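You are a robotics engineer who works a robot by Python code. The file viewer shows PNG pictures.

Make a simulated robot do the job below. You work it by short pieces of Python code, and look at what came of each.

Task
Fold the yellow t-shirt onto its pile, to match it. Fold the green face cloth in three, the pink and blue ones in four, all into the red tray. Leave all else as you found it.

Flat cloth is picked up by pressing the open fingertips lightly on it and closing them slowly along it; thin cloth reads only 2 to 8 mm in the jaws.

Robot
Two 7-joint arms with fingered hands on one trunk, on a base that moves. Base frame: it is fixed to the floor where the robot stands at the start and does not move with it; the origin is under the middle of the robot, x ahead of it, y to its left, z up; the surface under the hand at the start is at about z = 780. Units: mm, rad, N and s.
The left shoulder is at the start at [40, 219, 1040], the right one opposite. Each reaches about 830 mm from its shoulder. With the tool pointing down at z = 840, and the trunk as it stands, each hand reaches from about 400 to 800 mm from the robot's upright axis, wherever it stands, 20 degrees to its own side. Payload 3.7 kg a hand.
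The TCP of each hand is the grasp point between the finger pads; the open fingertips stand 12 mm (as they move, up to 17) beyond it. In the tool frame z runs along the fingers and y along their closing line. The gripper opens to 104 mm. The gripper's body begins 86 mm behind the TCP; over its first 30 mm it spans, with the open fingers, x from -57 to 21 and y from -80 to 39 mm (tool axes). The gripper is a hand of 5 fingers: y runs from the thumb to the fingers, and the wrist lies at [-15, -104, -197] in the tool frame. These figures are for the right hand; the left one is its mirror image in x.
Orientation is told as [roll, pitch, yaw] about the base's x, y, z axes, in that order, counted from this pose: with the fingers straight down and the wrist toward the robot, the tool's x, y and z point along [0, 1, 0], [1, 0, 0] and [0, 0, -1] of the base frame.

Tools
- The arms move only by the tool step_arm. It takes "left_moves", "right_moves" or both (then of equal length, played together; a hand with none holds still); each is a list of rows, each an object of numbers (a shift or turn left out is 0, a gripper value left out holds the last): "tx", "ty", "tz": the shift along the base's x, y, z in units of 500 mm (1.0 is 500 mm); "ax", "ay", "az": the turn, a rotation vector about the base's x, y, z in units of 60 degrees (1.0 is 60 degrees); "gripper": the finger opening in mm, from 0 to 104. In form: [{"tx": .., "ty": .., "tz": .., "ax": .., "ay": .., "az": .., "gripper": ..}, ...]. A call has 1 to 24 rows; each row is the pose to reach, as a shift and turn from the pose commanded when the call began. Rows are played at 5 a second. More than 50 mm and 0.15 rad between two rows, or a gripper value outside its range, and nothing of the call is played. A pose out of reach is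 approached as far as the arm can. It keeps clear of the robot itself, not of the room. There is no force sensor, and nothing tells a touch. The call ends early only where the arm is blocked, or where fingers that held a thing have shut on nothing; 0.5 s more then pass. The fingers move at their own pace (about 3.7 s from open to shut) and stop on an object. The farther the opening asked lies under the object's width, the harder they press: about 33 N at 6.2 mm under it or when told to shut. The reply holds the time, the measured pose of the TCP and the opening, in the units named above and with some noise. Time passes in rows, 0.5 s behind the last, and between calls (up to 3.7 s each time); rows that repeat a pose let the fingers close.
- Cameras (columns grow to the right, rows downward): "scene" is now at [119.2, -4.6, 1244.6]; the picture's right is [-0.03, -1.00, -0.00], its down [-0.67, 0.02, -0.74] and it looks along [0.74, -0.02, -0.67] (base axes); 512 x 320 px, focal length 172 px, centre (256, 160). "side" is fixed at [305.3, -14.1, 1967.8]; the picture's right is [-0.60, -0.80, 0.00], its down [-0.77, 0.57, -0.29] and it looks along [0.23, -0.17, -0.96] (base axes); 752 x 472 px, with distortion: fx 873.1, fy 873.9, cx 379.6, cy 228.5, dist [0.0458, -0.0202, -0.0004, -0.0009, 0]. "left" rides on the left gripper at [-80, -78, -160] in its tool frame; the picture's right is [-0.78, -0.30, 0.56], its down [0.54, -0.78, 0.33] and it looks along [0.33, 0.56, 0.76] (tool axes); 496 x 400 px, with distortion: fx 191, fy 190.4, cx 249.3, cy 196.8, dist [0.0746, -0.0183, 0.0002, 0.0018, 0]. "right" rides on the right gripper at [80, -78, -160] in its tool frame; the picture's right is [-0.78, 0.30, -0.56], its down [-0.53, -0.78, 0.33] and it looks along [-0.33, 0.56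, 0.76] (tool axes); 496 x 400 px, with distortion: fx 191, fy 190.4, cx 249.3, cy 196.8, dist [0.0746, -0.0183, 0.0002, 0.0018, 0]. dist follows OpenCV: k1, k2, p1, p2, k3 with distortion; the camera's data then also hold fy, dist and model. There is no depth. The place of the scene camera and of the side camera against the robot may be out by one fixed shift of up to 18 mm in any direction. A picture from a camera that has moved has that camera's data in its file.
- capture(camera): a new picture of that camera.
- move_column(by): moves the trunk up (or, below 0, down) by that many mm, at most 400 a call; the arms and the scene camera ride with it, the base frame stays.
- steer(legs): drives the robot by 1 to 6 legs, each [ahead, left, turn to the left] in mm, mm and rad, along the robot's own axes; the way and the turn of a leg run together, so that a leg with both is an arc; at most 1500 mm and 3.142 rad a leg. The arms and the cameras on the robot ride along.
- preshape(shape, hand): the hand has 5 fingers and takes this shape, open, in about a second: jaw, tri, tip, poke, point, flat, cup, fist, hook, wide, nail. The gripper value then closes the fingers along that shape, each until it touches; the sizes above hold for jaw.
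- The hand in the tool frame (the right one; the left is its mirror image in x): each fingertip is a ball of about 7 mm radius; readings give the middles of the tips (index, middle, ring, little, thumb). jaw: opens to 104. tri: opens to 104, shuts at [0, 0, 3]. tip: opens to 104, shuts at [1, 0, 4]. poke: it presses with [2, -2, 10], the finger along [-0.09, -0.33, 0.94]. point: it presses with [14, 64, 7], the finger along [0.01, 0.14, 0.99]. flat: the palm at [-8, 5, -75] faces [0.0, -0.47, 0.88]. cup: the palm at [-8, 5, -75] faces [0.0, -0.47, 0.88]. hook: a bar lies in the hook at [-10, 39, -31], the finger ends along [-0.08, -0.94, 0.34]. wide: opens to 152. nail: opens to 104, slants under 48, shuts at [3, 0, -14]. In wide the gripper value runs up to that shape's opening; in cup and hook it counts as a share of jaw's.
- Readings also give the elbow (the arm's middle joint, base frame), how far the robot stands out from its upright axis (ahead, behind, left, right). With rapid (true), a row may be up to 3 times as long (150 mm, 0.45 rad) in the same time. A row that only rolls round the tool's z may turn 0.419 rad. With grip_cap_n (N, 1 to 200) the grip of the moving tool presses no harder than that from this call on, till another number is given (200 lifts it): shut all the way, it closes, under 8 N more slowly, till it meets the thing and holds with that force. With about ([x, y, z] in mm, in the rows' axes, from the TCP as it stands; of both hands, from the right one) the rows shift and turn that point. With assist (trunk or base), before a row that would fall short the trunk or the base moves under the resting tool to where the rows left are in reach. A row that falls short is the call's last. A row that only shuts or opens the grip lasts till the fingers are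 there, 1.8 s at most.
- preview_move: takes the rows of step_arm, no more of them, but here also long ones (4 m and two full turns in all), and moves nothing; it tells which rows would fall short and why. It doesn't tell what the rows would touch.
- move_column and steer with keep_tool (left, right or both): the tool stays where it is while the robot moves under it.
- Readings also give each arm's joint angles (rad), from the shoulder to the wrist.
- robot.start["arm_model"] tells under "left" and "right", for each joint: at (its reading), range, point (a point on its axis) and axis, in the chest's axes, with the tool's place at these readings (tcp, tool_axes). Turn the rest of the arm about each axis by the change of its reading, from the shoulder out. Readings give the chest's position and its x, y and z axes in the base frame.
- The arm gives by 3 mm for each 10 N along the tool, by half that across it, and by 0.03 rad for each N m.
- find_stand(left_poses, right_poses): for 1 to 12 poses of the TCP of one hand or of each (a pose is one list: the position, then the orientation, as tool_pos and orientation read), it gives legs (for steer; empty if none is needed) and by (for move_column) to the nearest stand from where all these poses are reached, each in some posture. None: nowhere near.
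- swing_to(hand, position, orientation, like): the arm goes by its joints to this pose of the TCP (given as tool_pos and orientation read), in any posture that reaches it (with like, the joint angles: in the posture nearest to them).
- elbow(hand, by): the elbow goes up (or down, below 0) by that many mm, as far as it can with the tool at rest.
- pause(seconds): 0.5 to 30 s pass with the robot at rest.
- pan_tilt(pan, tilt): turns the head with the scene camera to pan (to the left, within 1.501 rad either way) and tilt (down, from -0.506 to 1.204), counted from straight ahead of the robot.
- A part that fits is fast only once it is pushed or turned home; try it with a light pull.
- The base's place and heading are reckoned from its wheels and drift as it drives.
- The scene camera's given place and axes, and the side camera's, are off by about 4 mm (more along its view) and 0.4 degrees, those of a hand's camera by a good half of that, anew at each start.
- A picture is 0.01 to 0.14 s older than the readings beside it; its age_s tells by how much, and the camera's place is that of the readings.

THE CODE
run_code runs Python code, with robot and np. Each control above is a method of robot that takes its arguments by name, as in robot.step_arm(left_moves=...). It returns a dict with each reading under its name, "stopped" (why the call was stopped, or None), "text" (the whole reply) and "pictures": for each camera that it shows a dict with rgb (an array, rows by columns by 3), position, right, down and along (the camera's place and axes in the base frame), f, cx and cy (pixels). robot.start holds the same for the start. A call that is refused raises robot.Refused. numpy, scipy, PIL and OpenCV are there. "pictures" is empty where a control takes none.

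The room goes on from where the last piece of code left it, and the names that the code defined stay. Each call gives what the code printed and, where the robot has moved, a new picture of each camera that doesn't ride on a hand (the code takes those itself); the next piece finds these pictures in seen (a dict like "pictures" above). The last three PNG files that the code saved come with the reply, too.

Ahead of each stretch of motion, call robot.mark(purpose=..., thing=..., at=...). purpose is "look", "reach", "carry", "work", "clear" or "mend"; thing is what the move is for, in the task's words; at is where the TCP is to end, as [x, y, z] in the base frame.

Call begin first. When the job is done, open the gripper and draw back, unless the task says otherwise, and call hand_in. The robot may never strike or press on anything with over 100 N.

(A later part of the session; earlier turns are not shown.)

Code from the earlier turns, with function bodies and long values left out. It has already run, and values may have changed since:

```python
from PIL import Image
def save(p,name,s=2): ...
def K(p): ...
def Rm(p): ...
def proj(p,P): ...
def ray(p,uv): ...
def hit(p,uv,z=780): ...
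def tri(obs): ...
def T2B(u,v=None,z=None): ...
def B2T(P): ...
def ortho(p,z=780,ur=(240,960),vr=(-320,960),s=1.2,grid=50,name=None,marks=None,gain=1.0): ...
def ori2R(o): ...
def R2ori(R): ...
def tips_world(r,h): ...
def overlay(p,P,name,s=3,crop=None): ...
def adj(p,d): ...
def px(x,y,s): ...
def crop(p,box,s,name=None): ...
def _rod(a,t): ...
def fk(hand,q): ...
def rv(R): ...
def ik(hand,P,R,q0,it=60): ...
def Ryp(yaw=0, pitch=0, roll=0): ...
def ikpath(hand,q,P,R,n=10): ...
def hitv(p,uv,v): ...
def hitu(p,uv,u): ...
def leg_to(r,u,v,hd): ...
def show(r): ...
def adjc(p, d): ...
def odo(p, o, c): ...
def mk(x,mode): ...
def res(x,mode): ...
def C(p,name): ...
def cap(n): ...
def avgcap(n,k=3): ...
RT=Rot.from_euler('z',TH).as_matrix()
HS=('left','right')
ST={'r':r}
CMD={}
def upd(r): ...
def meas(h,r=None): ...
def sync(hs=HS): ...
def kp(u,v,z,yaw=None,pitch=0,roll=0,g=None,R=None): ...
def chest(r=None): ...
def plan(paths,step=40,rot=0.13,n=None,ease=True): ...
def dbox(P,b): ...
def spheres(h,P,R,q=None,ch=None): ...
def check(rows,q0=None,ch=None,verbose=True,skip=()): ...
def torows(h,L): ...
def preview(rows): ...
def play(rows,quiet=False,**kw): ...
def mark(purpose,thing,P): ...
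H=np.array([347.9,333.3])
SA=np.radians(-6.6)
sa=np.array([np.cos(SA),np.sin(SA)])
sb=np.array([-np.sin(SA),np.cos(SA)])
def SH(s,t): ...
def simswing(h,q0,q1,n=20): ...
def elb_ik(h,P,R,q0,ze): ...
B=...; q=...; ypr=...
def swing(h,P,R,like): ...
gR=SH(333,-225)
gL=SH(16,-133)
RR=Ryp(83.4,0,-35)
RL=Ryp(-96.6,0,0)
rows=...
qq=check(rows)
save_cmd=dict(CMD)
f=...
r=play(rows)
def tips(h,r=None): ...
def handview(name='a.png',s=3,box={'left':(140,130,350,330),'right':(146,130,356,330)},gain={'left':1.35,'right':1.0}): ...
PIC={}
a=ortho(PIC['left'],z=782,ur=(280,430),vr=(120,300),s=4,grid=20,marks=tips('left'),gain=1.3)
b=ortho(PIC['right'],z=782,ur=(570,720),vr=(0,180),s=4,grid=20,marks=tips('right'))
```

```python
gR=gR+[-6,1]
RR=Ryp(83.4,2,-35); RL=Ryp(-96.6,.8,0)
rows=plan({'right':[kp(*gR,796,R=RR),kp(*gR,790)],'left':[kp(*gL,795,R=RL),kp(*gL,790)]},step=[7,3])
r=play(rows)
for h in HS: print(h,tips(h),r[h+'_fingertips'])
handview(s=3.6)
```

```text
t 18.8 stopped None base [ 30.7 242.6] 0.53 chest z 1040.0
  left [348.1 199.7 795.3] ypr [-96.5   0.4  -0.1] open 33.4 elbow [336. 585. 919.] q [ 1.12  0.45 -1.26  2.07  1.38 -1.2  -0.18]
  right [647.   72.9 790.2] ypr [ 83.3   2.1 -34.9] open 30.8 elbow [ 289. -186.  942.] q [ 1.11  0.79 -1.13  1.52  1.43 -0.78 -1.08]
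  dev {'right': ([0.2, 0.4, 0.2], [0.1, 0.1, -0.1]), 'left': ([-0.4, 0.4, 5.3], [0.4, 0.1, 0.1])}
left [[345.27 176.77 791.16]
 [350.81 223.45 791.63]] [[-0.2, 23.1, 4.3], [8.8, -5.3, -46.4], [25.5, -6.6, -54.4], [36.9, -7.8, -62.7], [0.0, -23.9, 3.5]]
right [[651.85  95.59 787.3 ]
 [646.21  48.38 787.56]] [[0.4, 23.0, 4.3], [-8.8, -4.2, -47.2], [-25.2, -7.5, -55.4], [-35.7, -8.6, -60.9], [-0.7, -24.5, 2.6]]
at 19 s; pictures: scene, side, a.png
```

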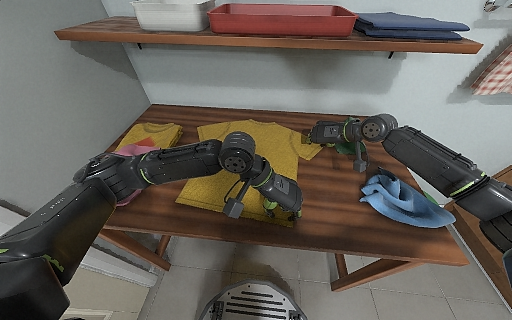

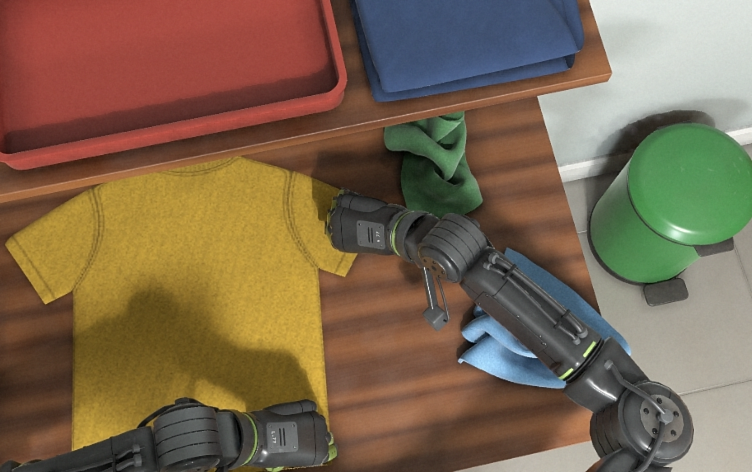

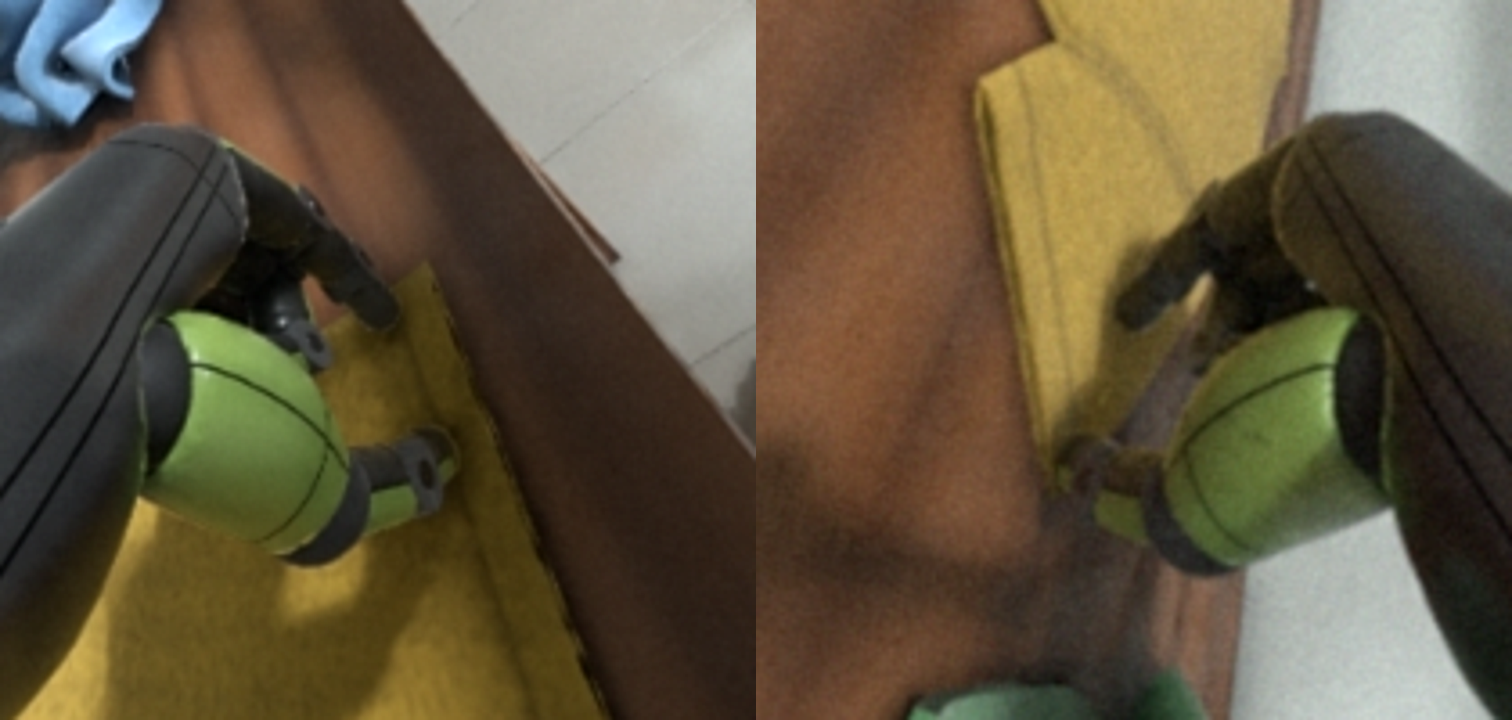

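```python
rows=plan({'right':[kp(*gR,787)],'left':[kp(*gL,793)]},step=4)
r=play(rows)
for h in HS: print(h,tips(h))
handview(s=3.6)
```

```text
t 19.5 stopped None base [ 30.7 242.5] 0.53 chest z 1039.9
  left [347.2 199.4 796.2] ypr [-96.6   0.6   0.1] open 31.5 elbow [336. 586. 919.] q [ 1.12  0.45 -1.25  2.07  1.38 -1.2  -0.18]
  right [646.6  73.2 788.8] ypr [ 83.2   2.  -35.1] open 32.7 elbow [ 289. -186.  942.] q [ 1.1   0.79 -1.13  1.52  1.43 -0.77 -1.07]
  dev {'right': ([-0.2, 0.7, 1.8], [-0.0, -0.1, -0.2]), 'left': ([-1.3, 0.1, 3.2], [0.2, -0.1, -0.0])}
left [[344.38 176.47 792.13]
 [350.01 223.14 792.46]]
right [[651.49  95.94 785.86]
 [646.35  49.89 786.19]]
at 20 s; pictures: scene, side, a.png
```

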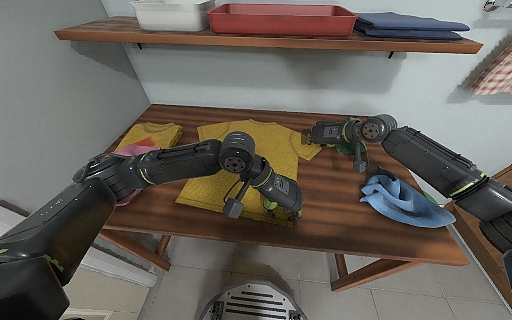

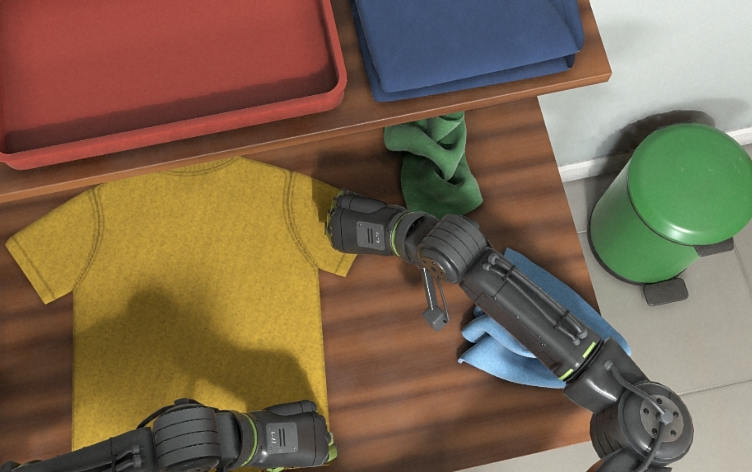

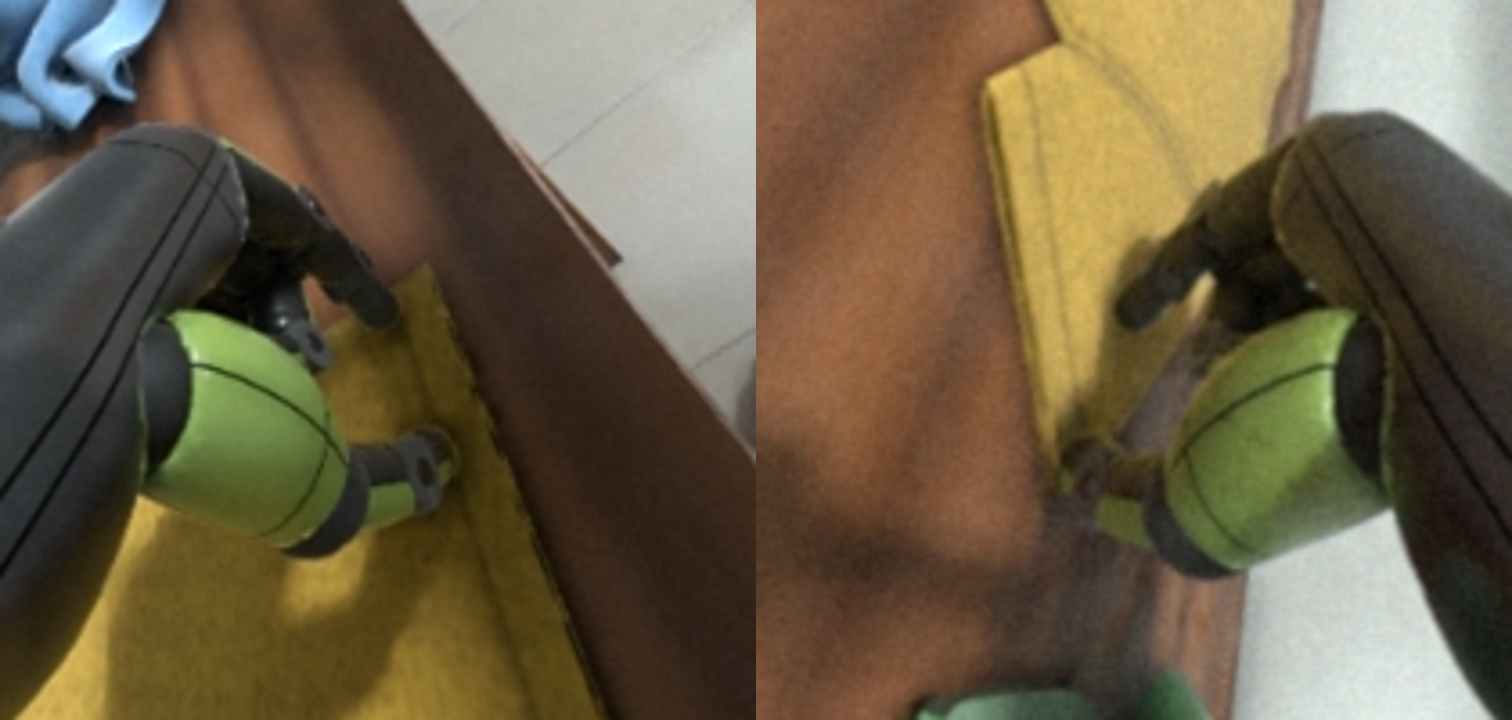

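```python
mark('work','yellow t-shirt',(*(gR+15*sb),787))
rows=plan({'right':[kp(*(gR+14*sb),787.3,g=4),kp(*(gR+14*sb),787.5,g=0)],'left':[kp(*(gL+14*sb),794.3,g=4),kp(*(gL+14*sb),794.5,g=0)]},n=9)
for h in rows: rows[h]+=[rows[h][-1]]
r=play(rows)
for h in HS: print(h,tips(h),r[h+'_fingertips'])
handview(s=3.6)
```

```text
t 22.8 stopped None base [ 30.7 242.6] 0.65 chest z 1039.9
  left [349.1 213.7 795.5] ypr [-96.5   0.8   0. ] open 3.4 elbow [329. 599. 919.] q [ 1.11  0.5  -1.24  2.09  1.4  -1.2  -0.21]
  right [648.5  86.9 788.5] ypr [ 83.3   2.1 -35. ] open 3.4 elbow [ 294. -179.  940.] q [ 1.11  0.76 -1.14  1.52  1.4  -0.77 -1.04]
  dev {'right': ([0.1, 0.5, 1.0], [0.1, -0.0, -0.1]), 'left': ([-1.0, 0.4, 1.0], [-0.0, 0.0, 0.1])}
left [[346.76 208.97 793.47]
 [354.1  211.5  796.72]] [[-1.8, 4.9, 2.1], [8.9, -1.3, -58.8], [24.7, -3.6, -64.5], [36.9, -5.5, -70.6], [5.2, 1.6, -1.2]]
right [[647.67  91.05 786.01]
 [649.62  81.26 788.42]] [[2.6, 3.9, 1.4], [-8.4, -2.6, -59.0], [-24.9, -4.2, -66.1], [-36.8, -5.5, -70.1], [-1.5, -5.5, 0.9]]
at 23 s; pictures: scene, side, a.png
```

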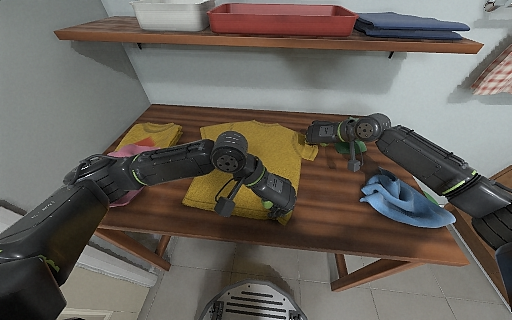

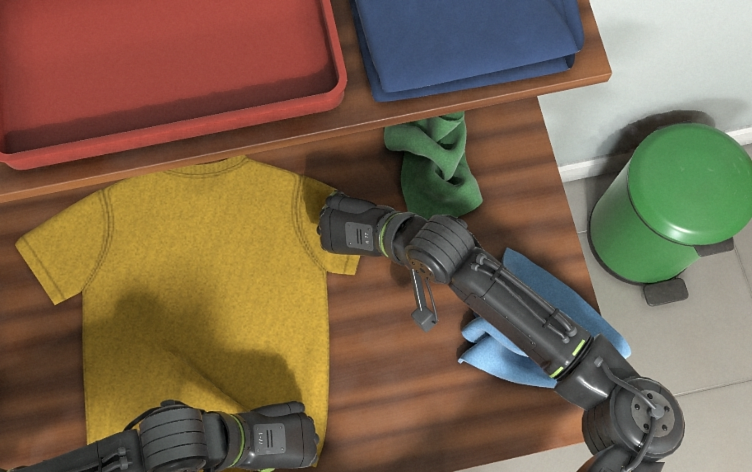

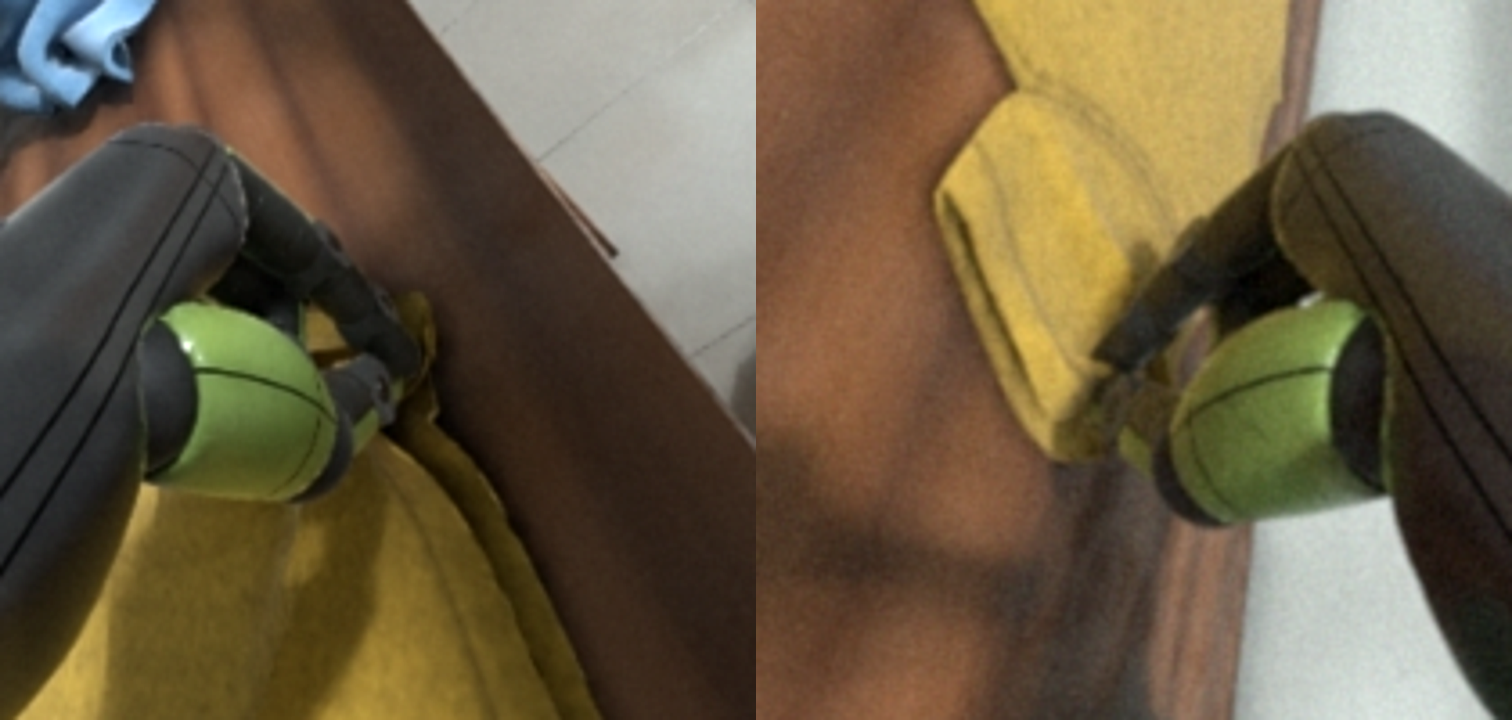

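```python
def tops(ur=(280,850),vr=(-20,620),s=1.2,z=783,name='b.png',marks=None,grid=50):
    PIC['scene']=avgcap('scene',2); PIC['side']=cap('side')
    a=ortho(PIC['scene'],z=z,ur=ur,vr=vr,s=s,gain=1.25,marks=marks,grid=grid); b=ortho(PIC['side'],z=z,ur=ur,vr=vr,s=s,marks=marks,grid=grid)
    Image.fromarray(np.hstack([a,b])).save(name)
out0=[SH(s,t) for s,t in ((0,166),(0,-166),(262,168),(262,-168),(338,261),(338,-261),(247,204),(247,-204),(451,53),(451,-53))]
tops(marks=out0)
a=np.clip(crop(PIC['left'],(0,0,496,400),1.55)*1.35,0,255).astype(np.uint8); b=crop(PIC['right'],(0,0,496,400),1.55); Image.fromarray(np.hstack([a,b])).save('a.png')
```

```text
at 24 s; pictures: b.png, a.png
```

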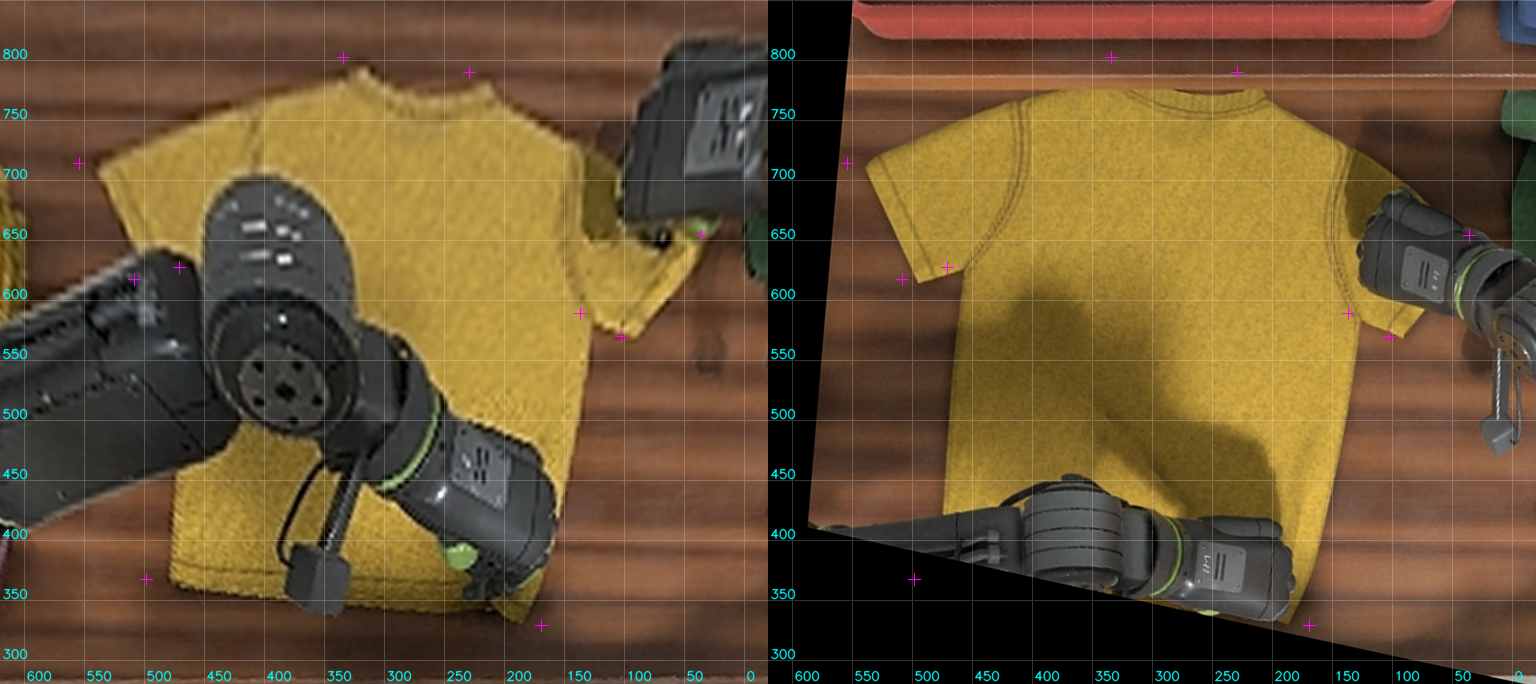

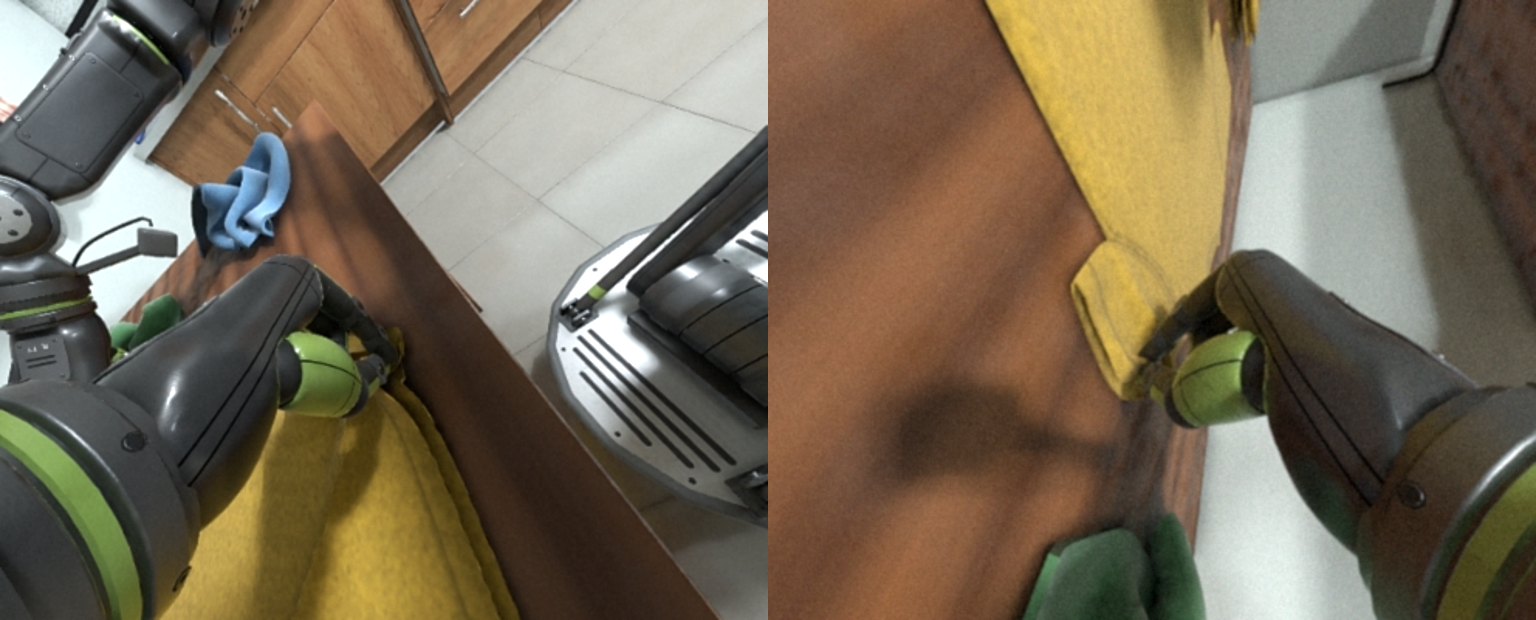

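```python
def setshirt(u,v,a):
    global H,SA,sa,sb
    H=np.array([u,v],float); SA=np.radians(a); sa=np.array([np.cos(SA),np.sin(SA)]); sb=np.array([-np.sin(SA),np.cos(SA)])
def toSH(P): d=np.array(P[:2])-H; return np.array([d@sa,d@sb])
setshirt(341,314,-6.0)
print(toSH(CMD['right'][0]),toSH(CMD['left'][0]))
mark('work','yellow t-shirt',(*SH(330,10),800))
rows=plan({'right':[kp(*SH(330,-180),822,84,0,-38),kp(*SH(330,-140),858,84,0,-42),kp(*SH(330,-85),875,84,-5,-43)],
           'left':[kp(*SH(19,-101),806,-96,8,0),kp(*SH(19,-96),818,-96,18,0),kp(*SH(19,-86),826,-96,28,0)]},step=22)
check(rows); r=play(rows)
def hands_full(name='a.png',s=1.55):
    for h in HS: PIC[h]=cap(h)
    a=np.clip(crop(PIC['left'],(0,0,496,400),s)*1.35,0,255).astype(np.uint8); b=crop(PIC['right'],(0,0,496,400),s); Image.fromarray(np.hstack([a,b])).save(name)
hands_full(); PIC['scene']=cap('scene'); crop(PIC['scene'],(140,90,400,250),5,'b.png');
```

```text
[ 329.55 -194.19] [ 19.6  -99.25]
right 7 rows; ik err 0.0 joint margin 0.9 j 4 q end [ 1.32  0.51 -1.21  1.55  1.06 -0.95 -0.71] {}
left 7 rows; ik err 0.0 joint margin 0.38 j 4 q end [ 0.83  0.73 -1.02  2.13  1.73 -0.86 -0.66] {'table': (37, 'elbow', 6)}
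between arms 96 ('knuckles', 'cam', 6)
!! STOP clock: 24.5
left_tool_pos: [405.4, 45.0, 807.2]
left_orientation: [0.0, -0.139, -2.109]
left_opening: 6.5
left_shape: tip
left_fingertips: [[-5.2, -14.2, -6.3], [9.3, -1.1, -57.3], [25.1, -4.9, -64.3], [37.4, -6.1, -69.8], [4.3, 10.4, -5.8]]
left_joint angles: [1.054, 0.56, -1.183, 2.126, 1.435, -1.105, -0.267]
left_elbow: [546.0, 425.9, 910.0]
right_tool_pos: [632.6, -182.8, 821.9]
right_orientation: [-0.665, -0.005, 1.026]
right_opening: 0.0
right_shape: tip
right_fingertips: [[4.0, -7.4, 0.0], [-9.1, -3.1, -48.1], [-24.7, -6.7, -56.4], [-36.4, -9.4, -62.3], [-7.9, 3.6, 0.3]]
right_joint angles: [1.168, 0.744, -1.143, 1.574, 1.306, -0.815, -0.949]
right_elbow: [199.9, -286.9, 952.0]
left joints allow a turn about the tool's z of: [3.142, -1.571]
right joints allow a turn about the tool's z of: [2.443, -2.793]
trunk travel left (down, up): [-278.0, 194.0]
robot x, y, heading: [130.3, 20
t 24.5 stopped stopped in row 2 (right hand): the held thing left the tool; the commanded pose is now the measured one base [ 30.7 242.5] 0.53 chest z 1039.8
  left [348.4 212.1 807.2] ypr [-95.8   8.    0. ] open 6.5 elbow [315. 617. 910.] q [ 1.05  0.56 -1.18  2.13  1.44 -1.1  -0.27]
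  right [650.6 101.7 821.9] ypr [ 83.8   0.3 -38.1] open 0.0 elbow [ 302. -176.  952.] q [ 1.17  0.74 -1.14  1.57  1.31 -0.82 -0.95]
Traceback (most recent call last):
  File "code27", line 11, in <module>
    check(rows); r=play(rows)
                   ~~~~^^^^^^
  File "code14", line 92, in play
    print('!! STOP',r['text'][:900]); show(r); raise RuntimeError('stopped')
                                               ^^^^^^^^^^^^^^^^^^^^^^^^^^^^^
RuntimeError: stopped
at 25 s; pictures: scene, side
```

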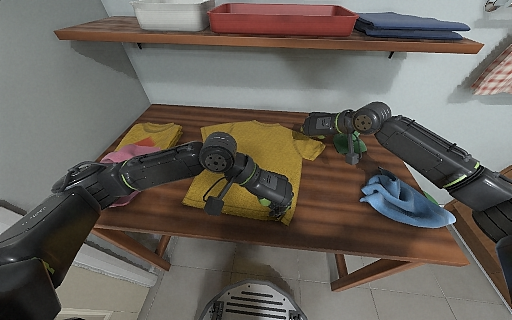

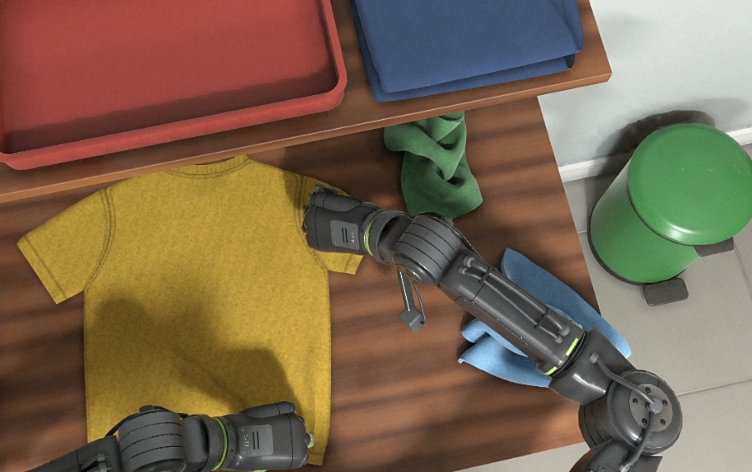

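```python
def hands_full(name='a.png',s=1.55):
    for h in HS: PIC[h]=cap(h)
    a=np.clip(crop(PIC['left'],(0,0,496,400),s)*1.35,0,255).astype(np.uint8); b=crop(PIC['right'],(0,0,496,400),s); Image.fromarray(np.hstack([a,b])).save(name)
print(ST['r']['text'][800:])
sync(); handview(s=3.6); tops(marks=[SH(s,t) for s,t in ((0,166),(0,-166),(262,168),(262,-168),(338,261),(338,-261),(247,204),(247,-204),(451,53),(451,-53))])
```

```text
z of: [2.443, -2.793]
trunk travel left (down, up): [-278.0, 194.0]
robot x, y, heading: [130.3, 206.8, -0.427]
stands out: [640.0, 410.0, 440.0, 500.0]
chest position: [132.7, 206.4, 1039.8]
chest axes: [[0.9088, -0.4172, -0.0016], [0.4172, 0.9088, 0.0002], [0.0014, -0.0009, 1.0]]
head pan, tilt: [0.099, 0.822]
stopped in row 2 (right hand): the held thing left the tool; the commanded pose is now the measured one
at 25 s; pictures: a.png, b.png
```

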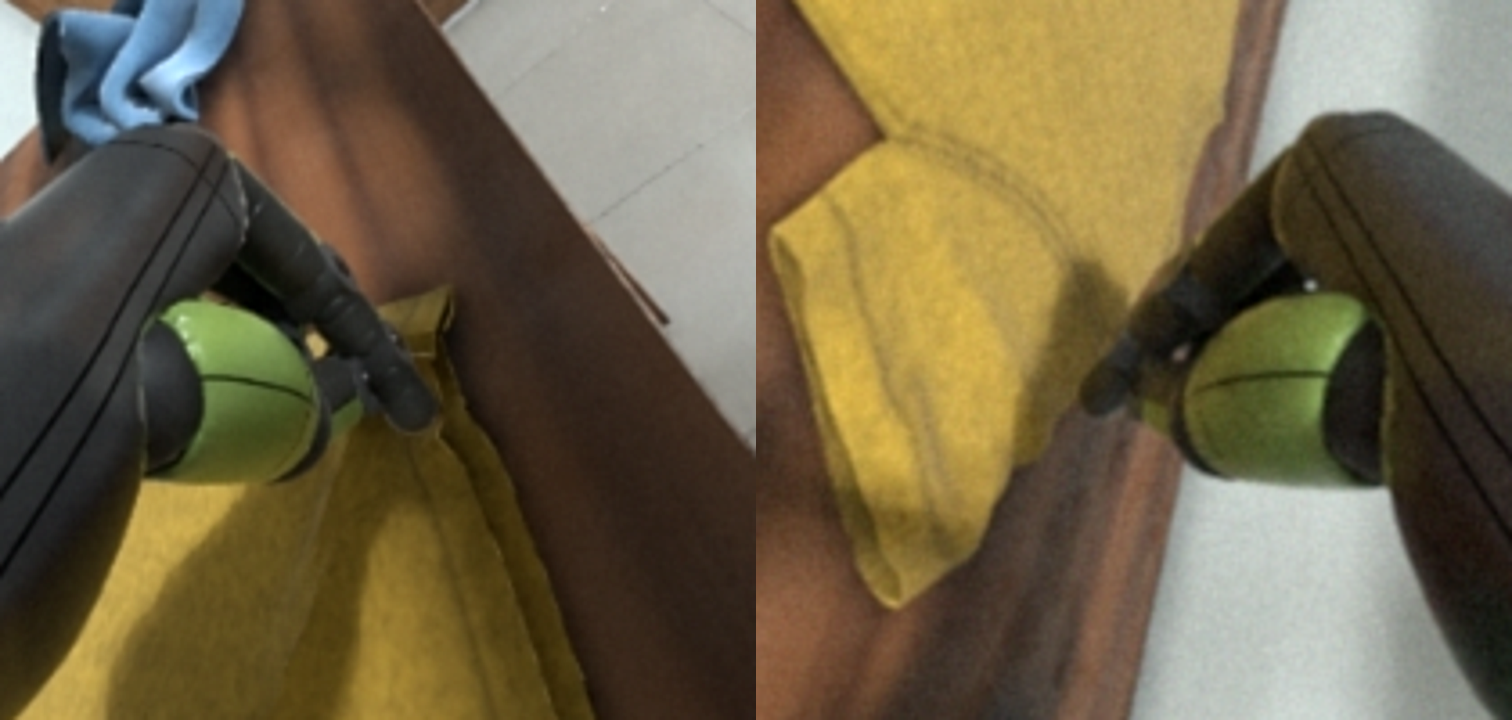

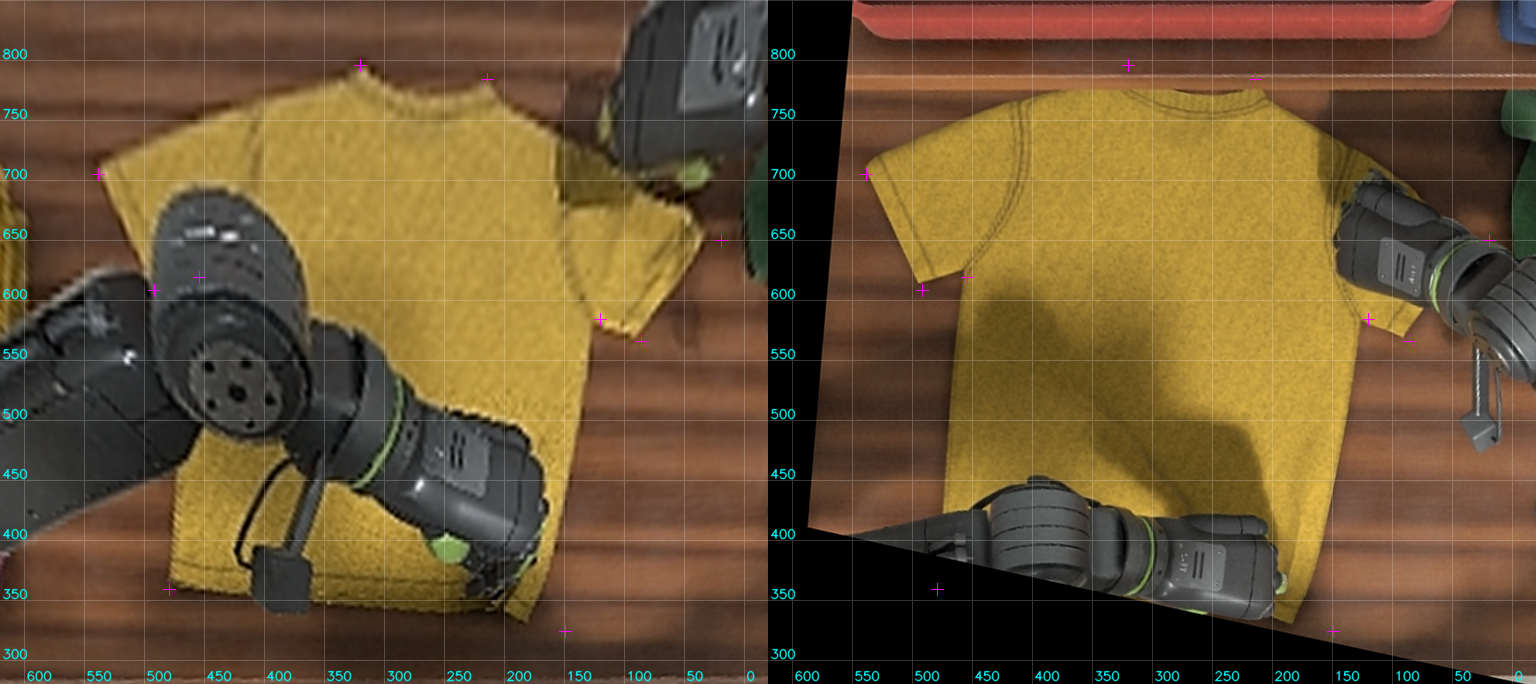

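```python
mark('mend','yellow t-shirt',(*SH(19,-130),835))
rows=plan({'right':[kp(640,95,835,65,0,-28,g=22),kp(625,80,850,40,0,-15,g=40)],'left':[kp(348,210,815,-96,4,0,g=24),kp(348,195,838,-96,0,0,g=40)]},step=20)
check(rows); r=play(rows,quiet=True)
for h in HS: upd(robot.preshape(shape='jaw',hand=h)); CMD[h]=(*CMD[h][:2],104.)
show(ST['r']); print(ST['r']['left_fingertips'],ST['r']['right_fingertips'])
hands_full(); tops(marks=[SH(s,t) for s,t in ((0,166),(0,-166),(262,168),(262,-168),(338,261),(338,-261),(247,204),(247,-204),(451,53),(451,-53))])
```

```text
right 9 rows; ik err 0.0 joint margin 0.78 j 6 q end [ 1.26  0.69 -1.11  1.63  1.02 -1.22  0.09] {}
left 9 rows; ik err 0.2 joint margin 0.4 j 4 q end [ 1.21  0.41 -1.21  2.07  1.44 -1.27 -0.11] {}
between arms 88 ('knuckles', 'cam', 7)
t 28.8 stopped None base [ 30.7 242.5] 0.53 chest z 1039.8
  left [348.2 194.9 838.1] ypr [-96.1   0.1  -0.1] open 101.1 elbow [351. 575. 942.] q [ 1.21  0.42 -1.2   2.08  1.45 -1.27 -0.11]
  right [625.5  79.8 849.5] ypr [ 40.    0.1 -15. ] open 96.1 elbow [ 321. -160.  968.] q [ 1.25  0.68 -1.09  1.63  1.   -1.24  0.08]
[[-6.0, 57.6, 3.0], [10.8, 59.4, 4.1], [26.9, 59.7, 0.1], [42.1, 54.0, -17.1], [-0.1, -59.4, 1.9]] [[6.1, 57.7, 2.9], [-10.9, 54.8, 3.9], [-28.3, 54.6, 0.5], [-44.5, 47.3, -13.8], [-0.2, -59.0, 2.2]]
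at 30 s; pictures: scene, side, a.png, b.png
```

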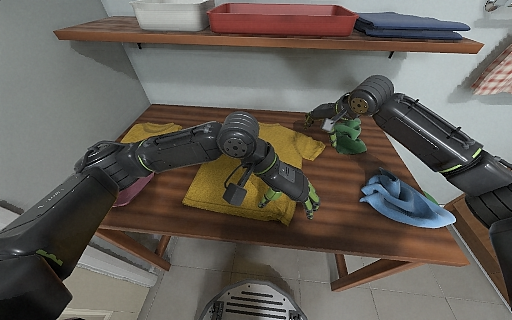

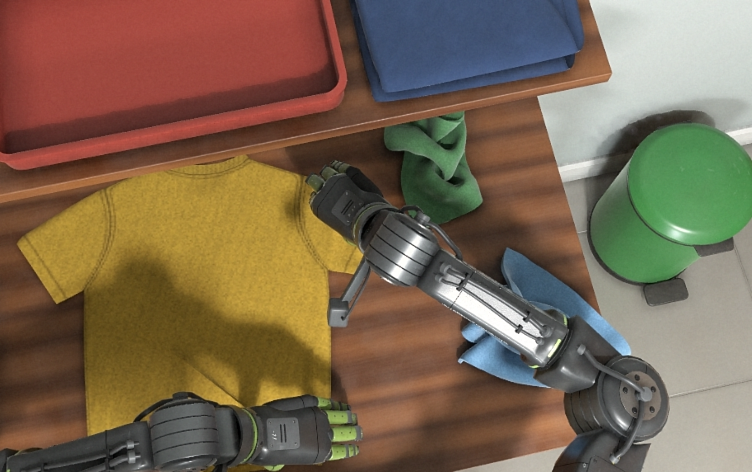

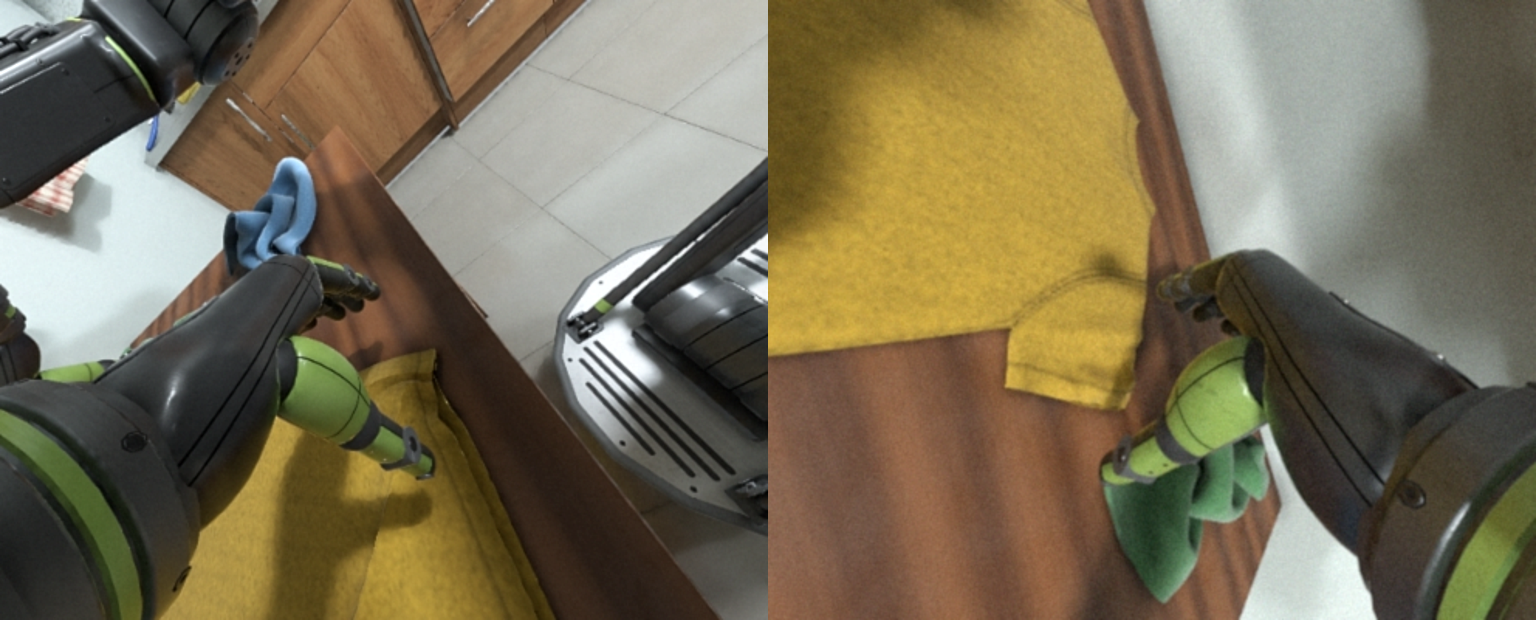

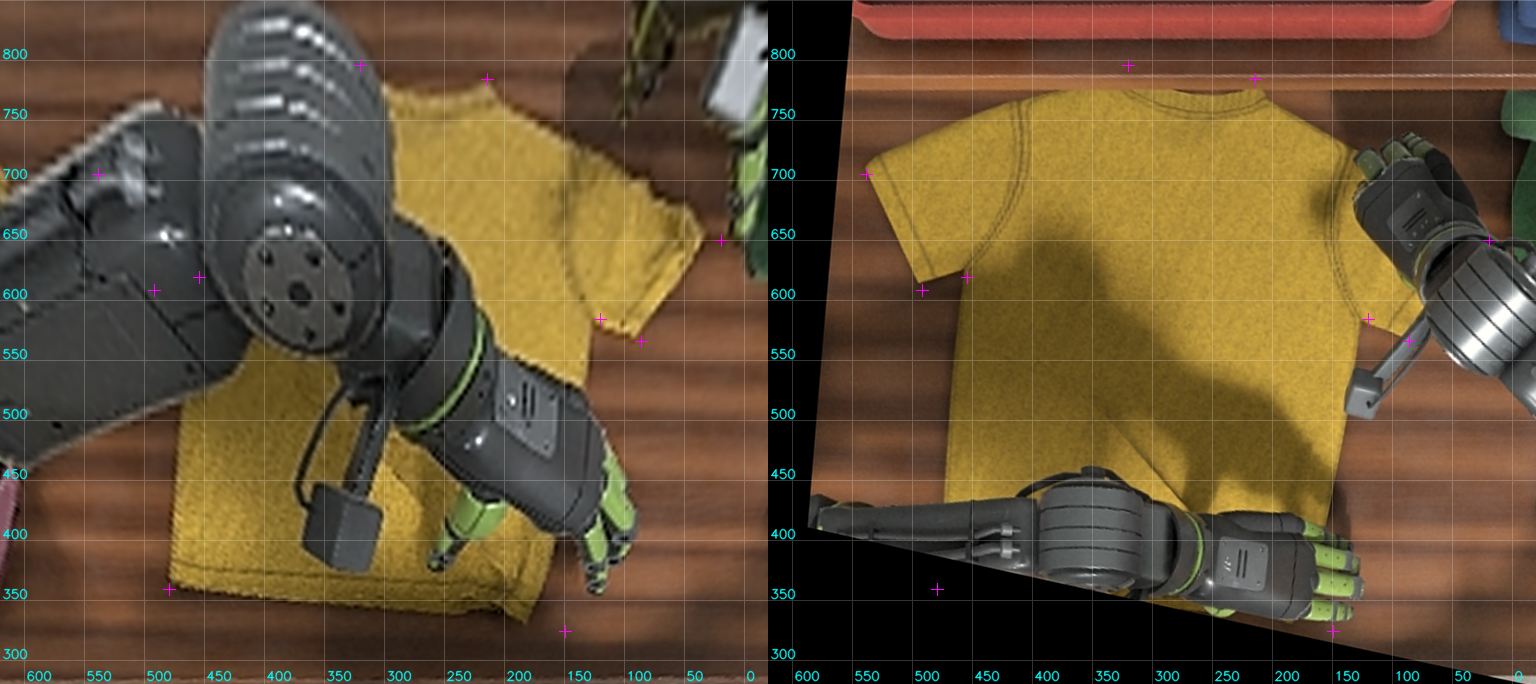

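```python
PIC['left']=avgcap('left',3); PIC['right']=avgcap('right',3)
a=np.clip(crop(PIC['left'],(190,190,370,400),4.2)*1.7,0,255).astype(np.uint8); b=crop(PIC['right'],(110,100,290,310),4.2); Image.fromarray(np.hstack([a,b])).save('a.png')
a=ortho(PIC['left'],z=784,ur=(290,470),vr=(130,310),s=4,grid=20,gain=1.6); b=ortho(PIC['right'],z=784,ur=(550,730),vr=(0,180),s=4,grid=20)
Image.fromarray(np.hstack([a,b])).save('b.png')
```

```text
at 33 s; pictures: a.png, b.png
```

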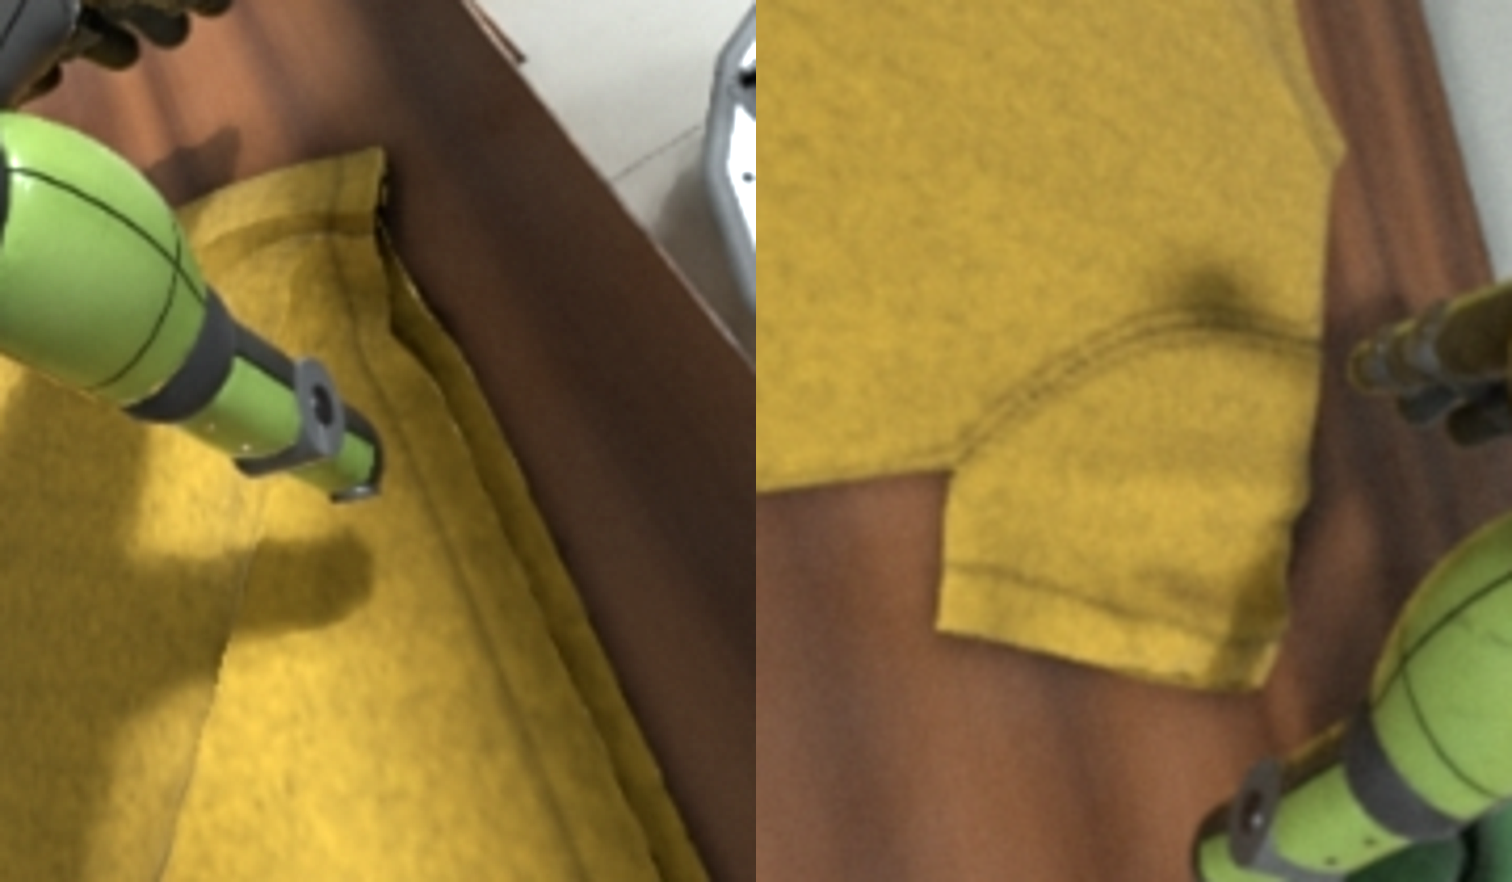

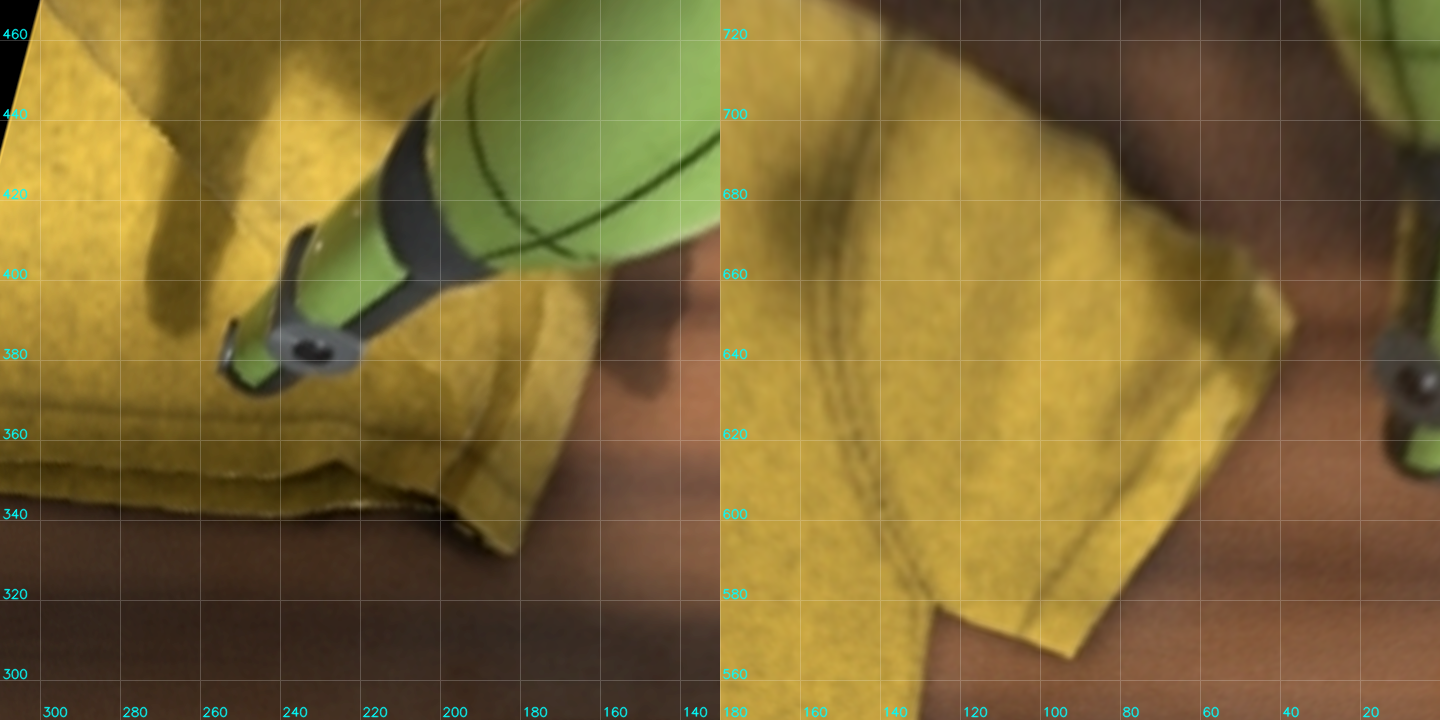

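```python
def touch(hs,want=1.8,maxit=4,stepdown=2.5):
    """small corrections till each hand presses by about `want` mm"""
    for it in range(maxit):
        d={h:meas(h)[0][2]-CMD[h][0][2] for h in hs}; mv={}
        for h in hs:
            if d[h]<1.0: mv[h]=-stepdown
            elif d[h]>want+1.8: mv[h]=d[h]-want
        if not mv: break
        play({h:[(CMD[h][0]+[0,0,dz],CMD[h][1],CMD[h][2])] for h,dz in mv.items()},quiet=True)
    print('touch',{h:(round(meas(h)[0][2]-CMD[h][0][2],1),B2T(tips_world(ST['r'],h))[:,2].round(1).tolist()) for h in hs})
gL=np.array([354,187.]); gR=np.array([650,62.5])
mark('reach','yellow t-shirt',(*gR,790))
rows=plan({'right':[kp(640,66,825,-20,0,0,g=48),kp(*gR,806,-35,0,0,g=30),kp(*gR,792)],'left':[kp(353,188,822,-105,0,0,g=48),kp(*gL,808,-108,0,0,g=30),kp(*gL,795)]},step=[30,20,7])
qq=check(rows); t=preview(rows)
if 'every row' in t:
    r=play(rows); touch(HS); print(ST['r']['left_fingertips'],ST['r']['right_fingertips']); handview(s=3.6)
```

```text
right 16 rows; ik err 0.1 joint margin 0.31 j 6 q end [ 1.17  0.44 -1.08  1.4   0.51 -1.67  1.34] {'table': (40, 'knuckles', 15)}
left 16 rows; ik err 0.1 joint margin 0.45 j 4 q end [ 1.14  0.37 -1.26  1.93  1.51 -1.25 -0.44] {'table': (43, 'knuckles', 15)}
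between arms 88 ('palm', 'cam', 0)
PREVIEW: every row is in reach
t 37.1 stopped None base [ 30.7 242.5] 0.53 chest z 1039.9
  left [354.6 187.4 795.8] ypr [-107.6   -0.1   -0.1] open 30.8 elbow [347. 562. 921.] q [ 1.14  0.37 -1.25  1.94  1.51 -1.26 -0.43]
  right [649.8  62.4 792. ] ypr [-35.1   0.2  -0. ] open 30.8 elbow [349. -92. 935.] q [ 1.18  0.44 -1.1   1.41  0.51 -1.68  1.35]
  dev {'right': ([-0.2, -0.1, 0.0], [-0.1, -0.1, -0.1]), 'left': ([0.6, 0.4, 0.8], [0.1, 0.1, 0.4])}
touch {'left': (np.float64(2.9), [791.8, 791.2, 795.1, 806.9, 792.8]), 'right': (np.float64(3.1), [785.8, 785.6, 789.6, 802.1, 786.9])}
[[-5.7, 22.5, 3.5], [10.6, 22.4, 4.1], [26.5, 22.9, 0.2], [42.6, 24.4, -11.6], [-0.1, -22.7, 2.7]] [[5.6, 22.3, 4.3], [-11.1, 21.6, 4.5], [-26.6, 23.3, 0.5], [-42.7, 23.4, -12.1], [-0.9, -22.8, 3.2]]
at 38 s; pictures: scene, side, a.png
```

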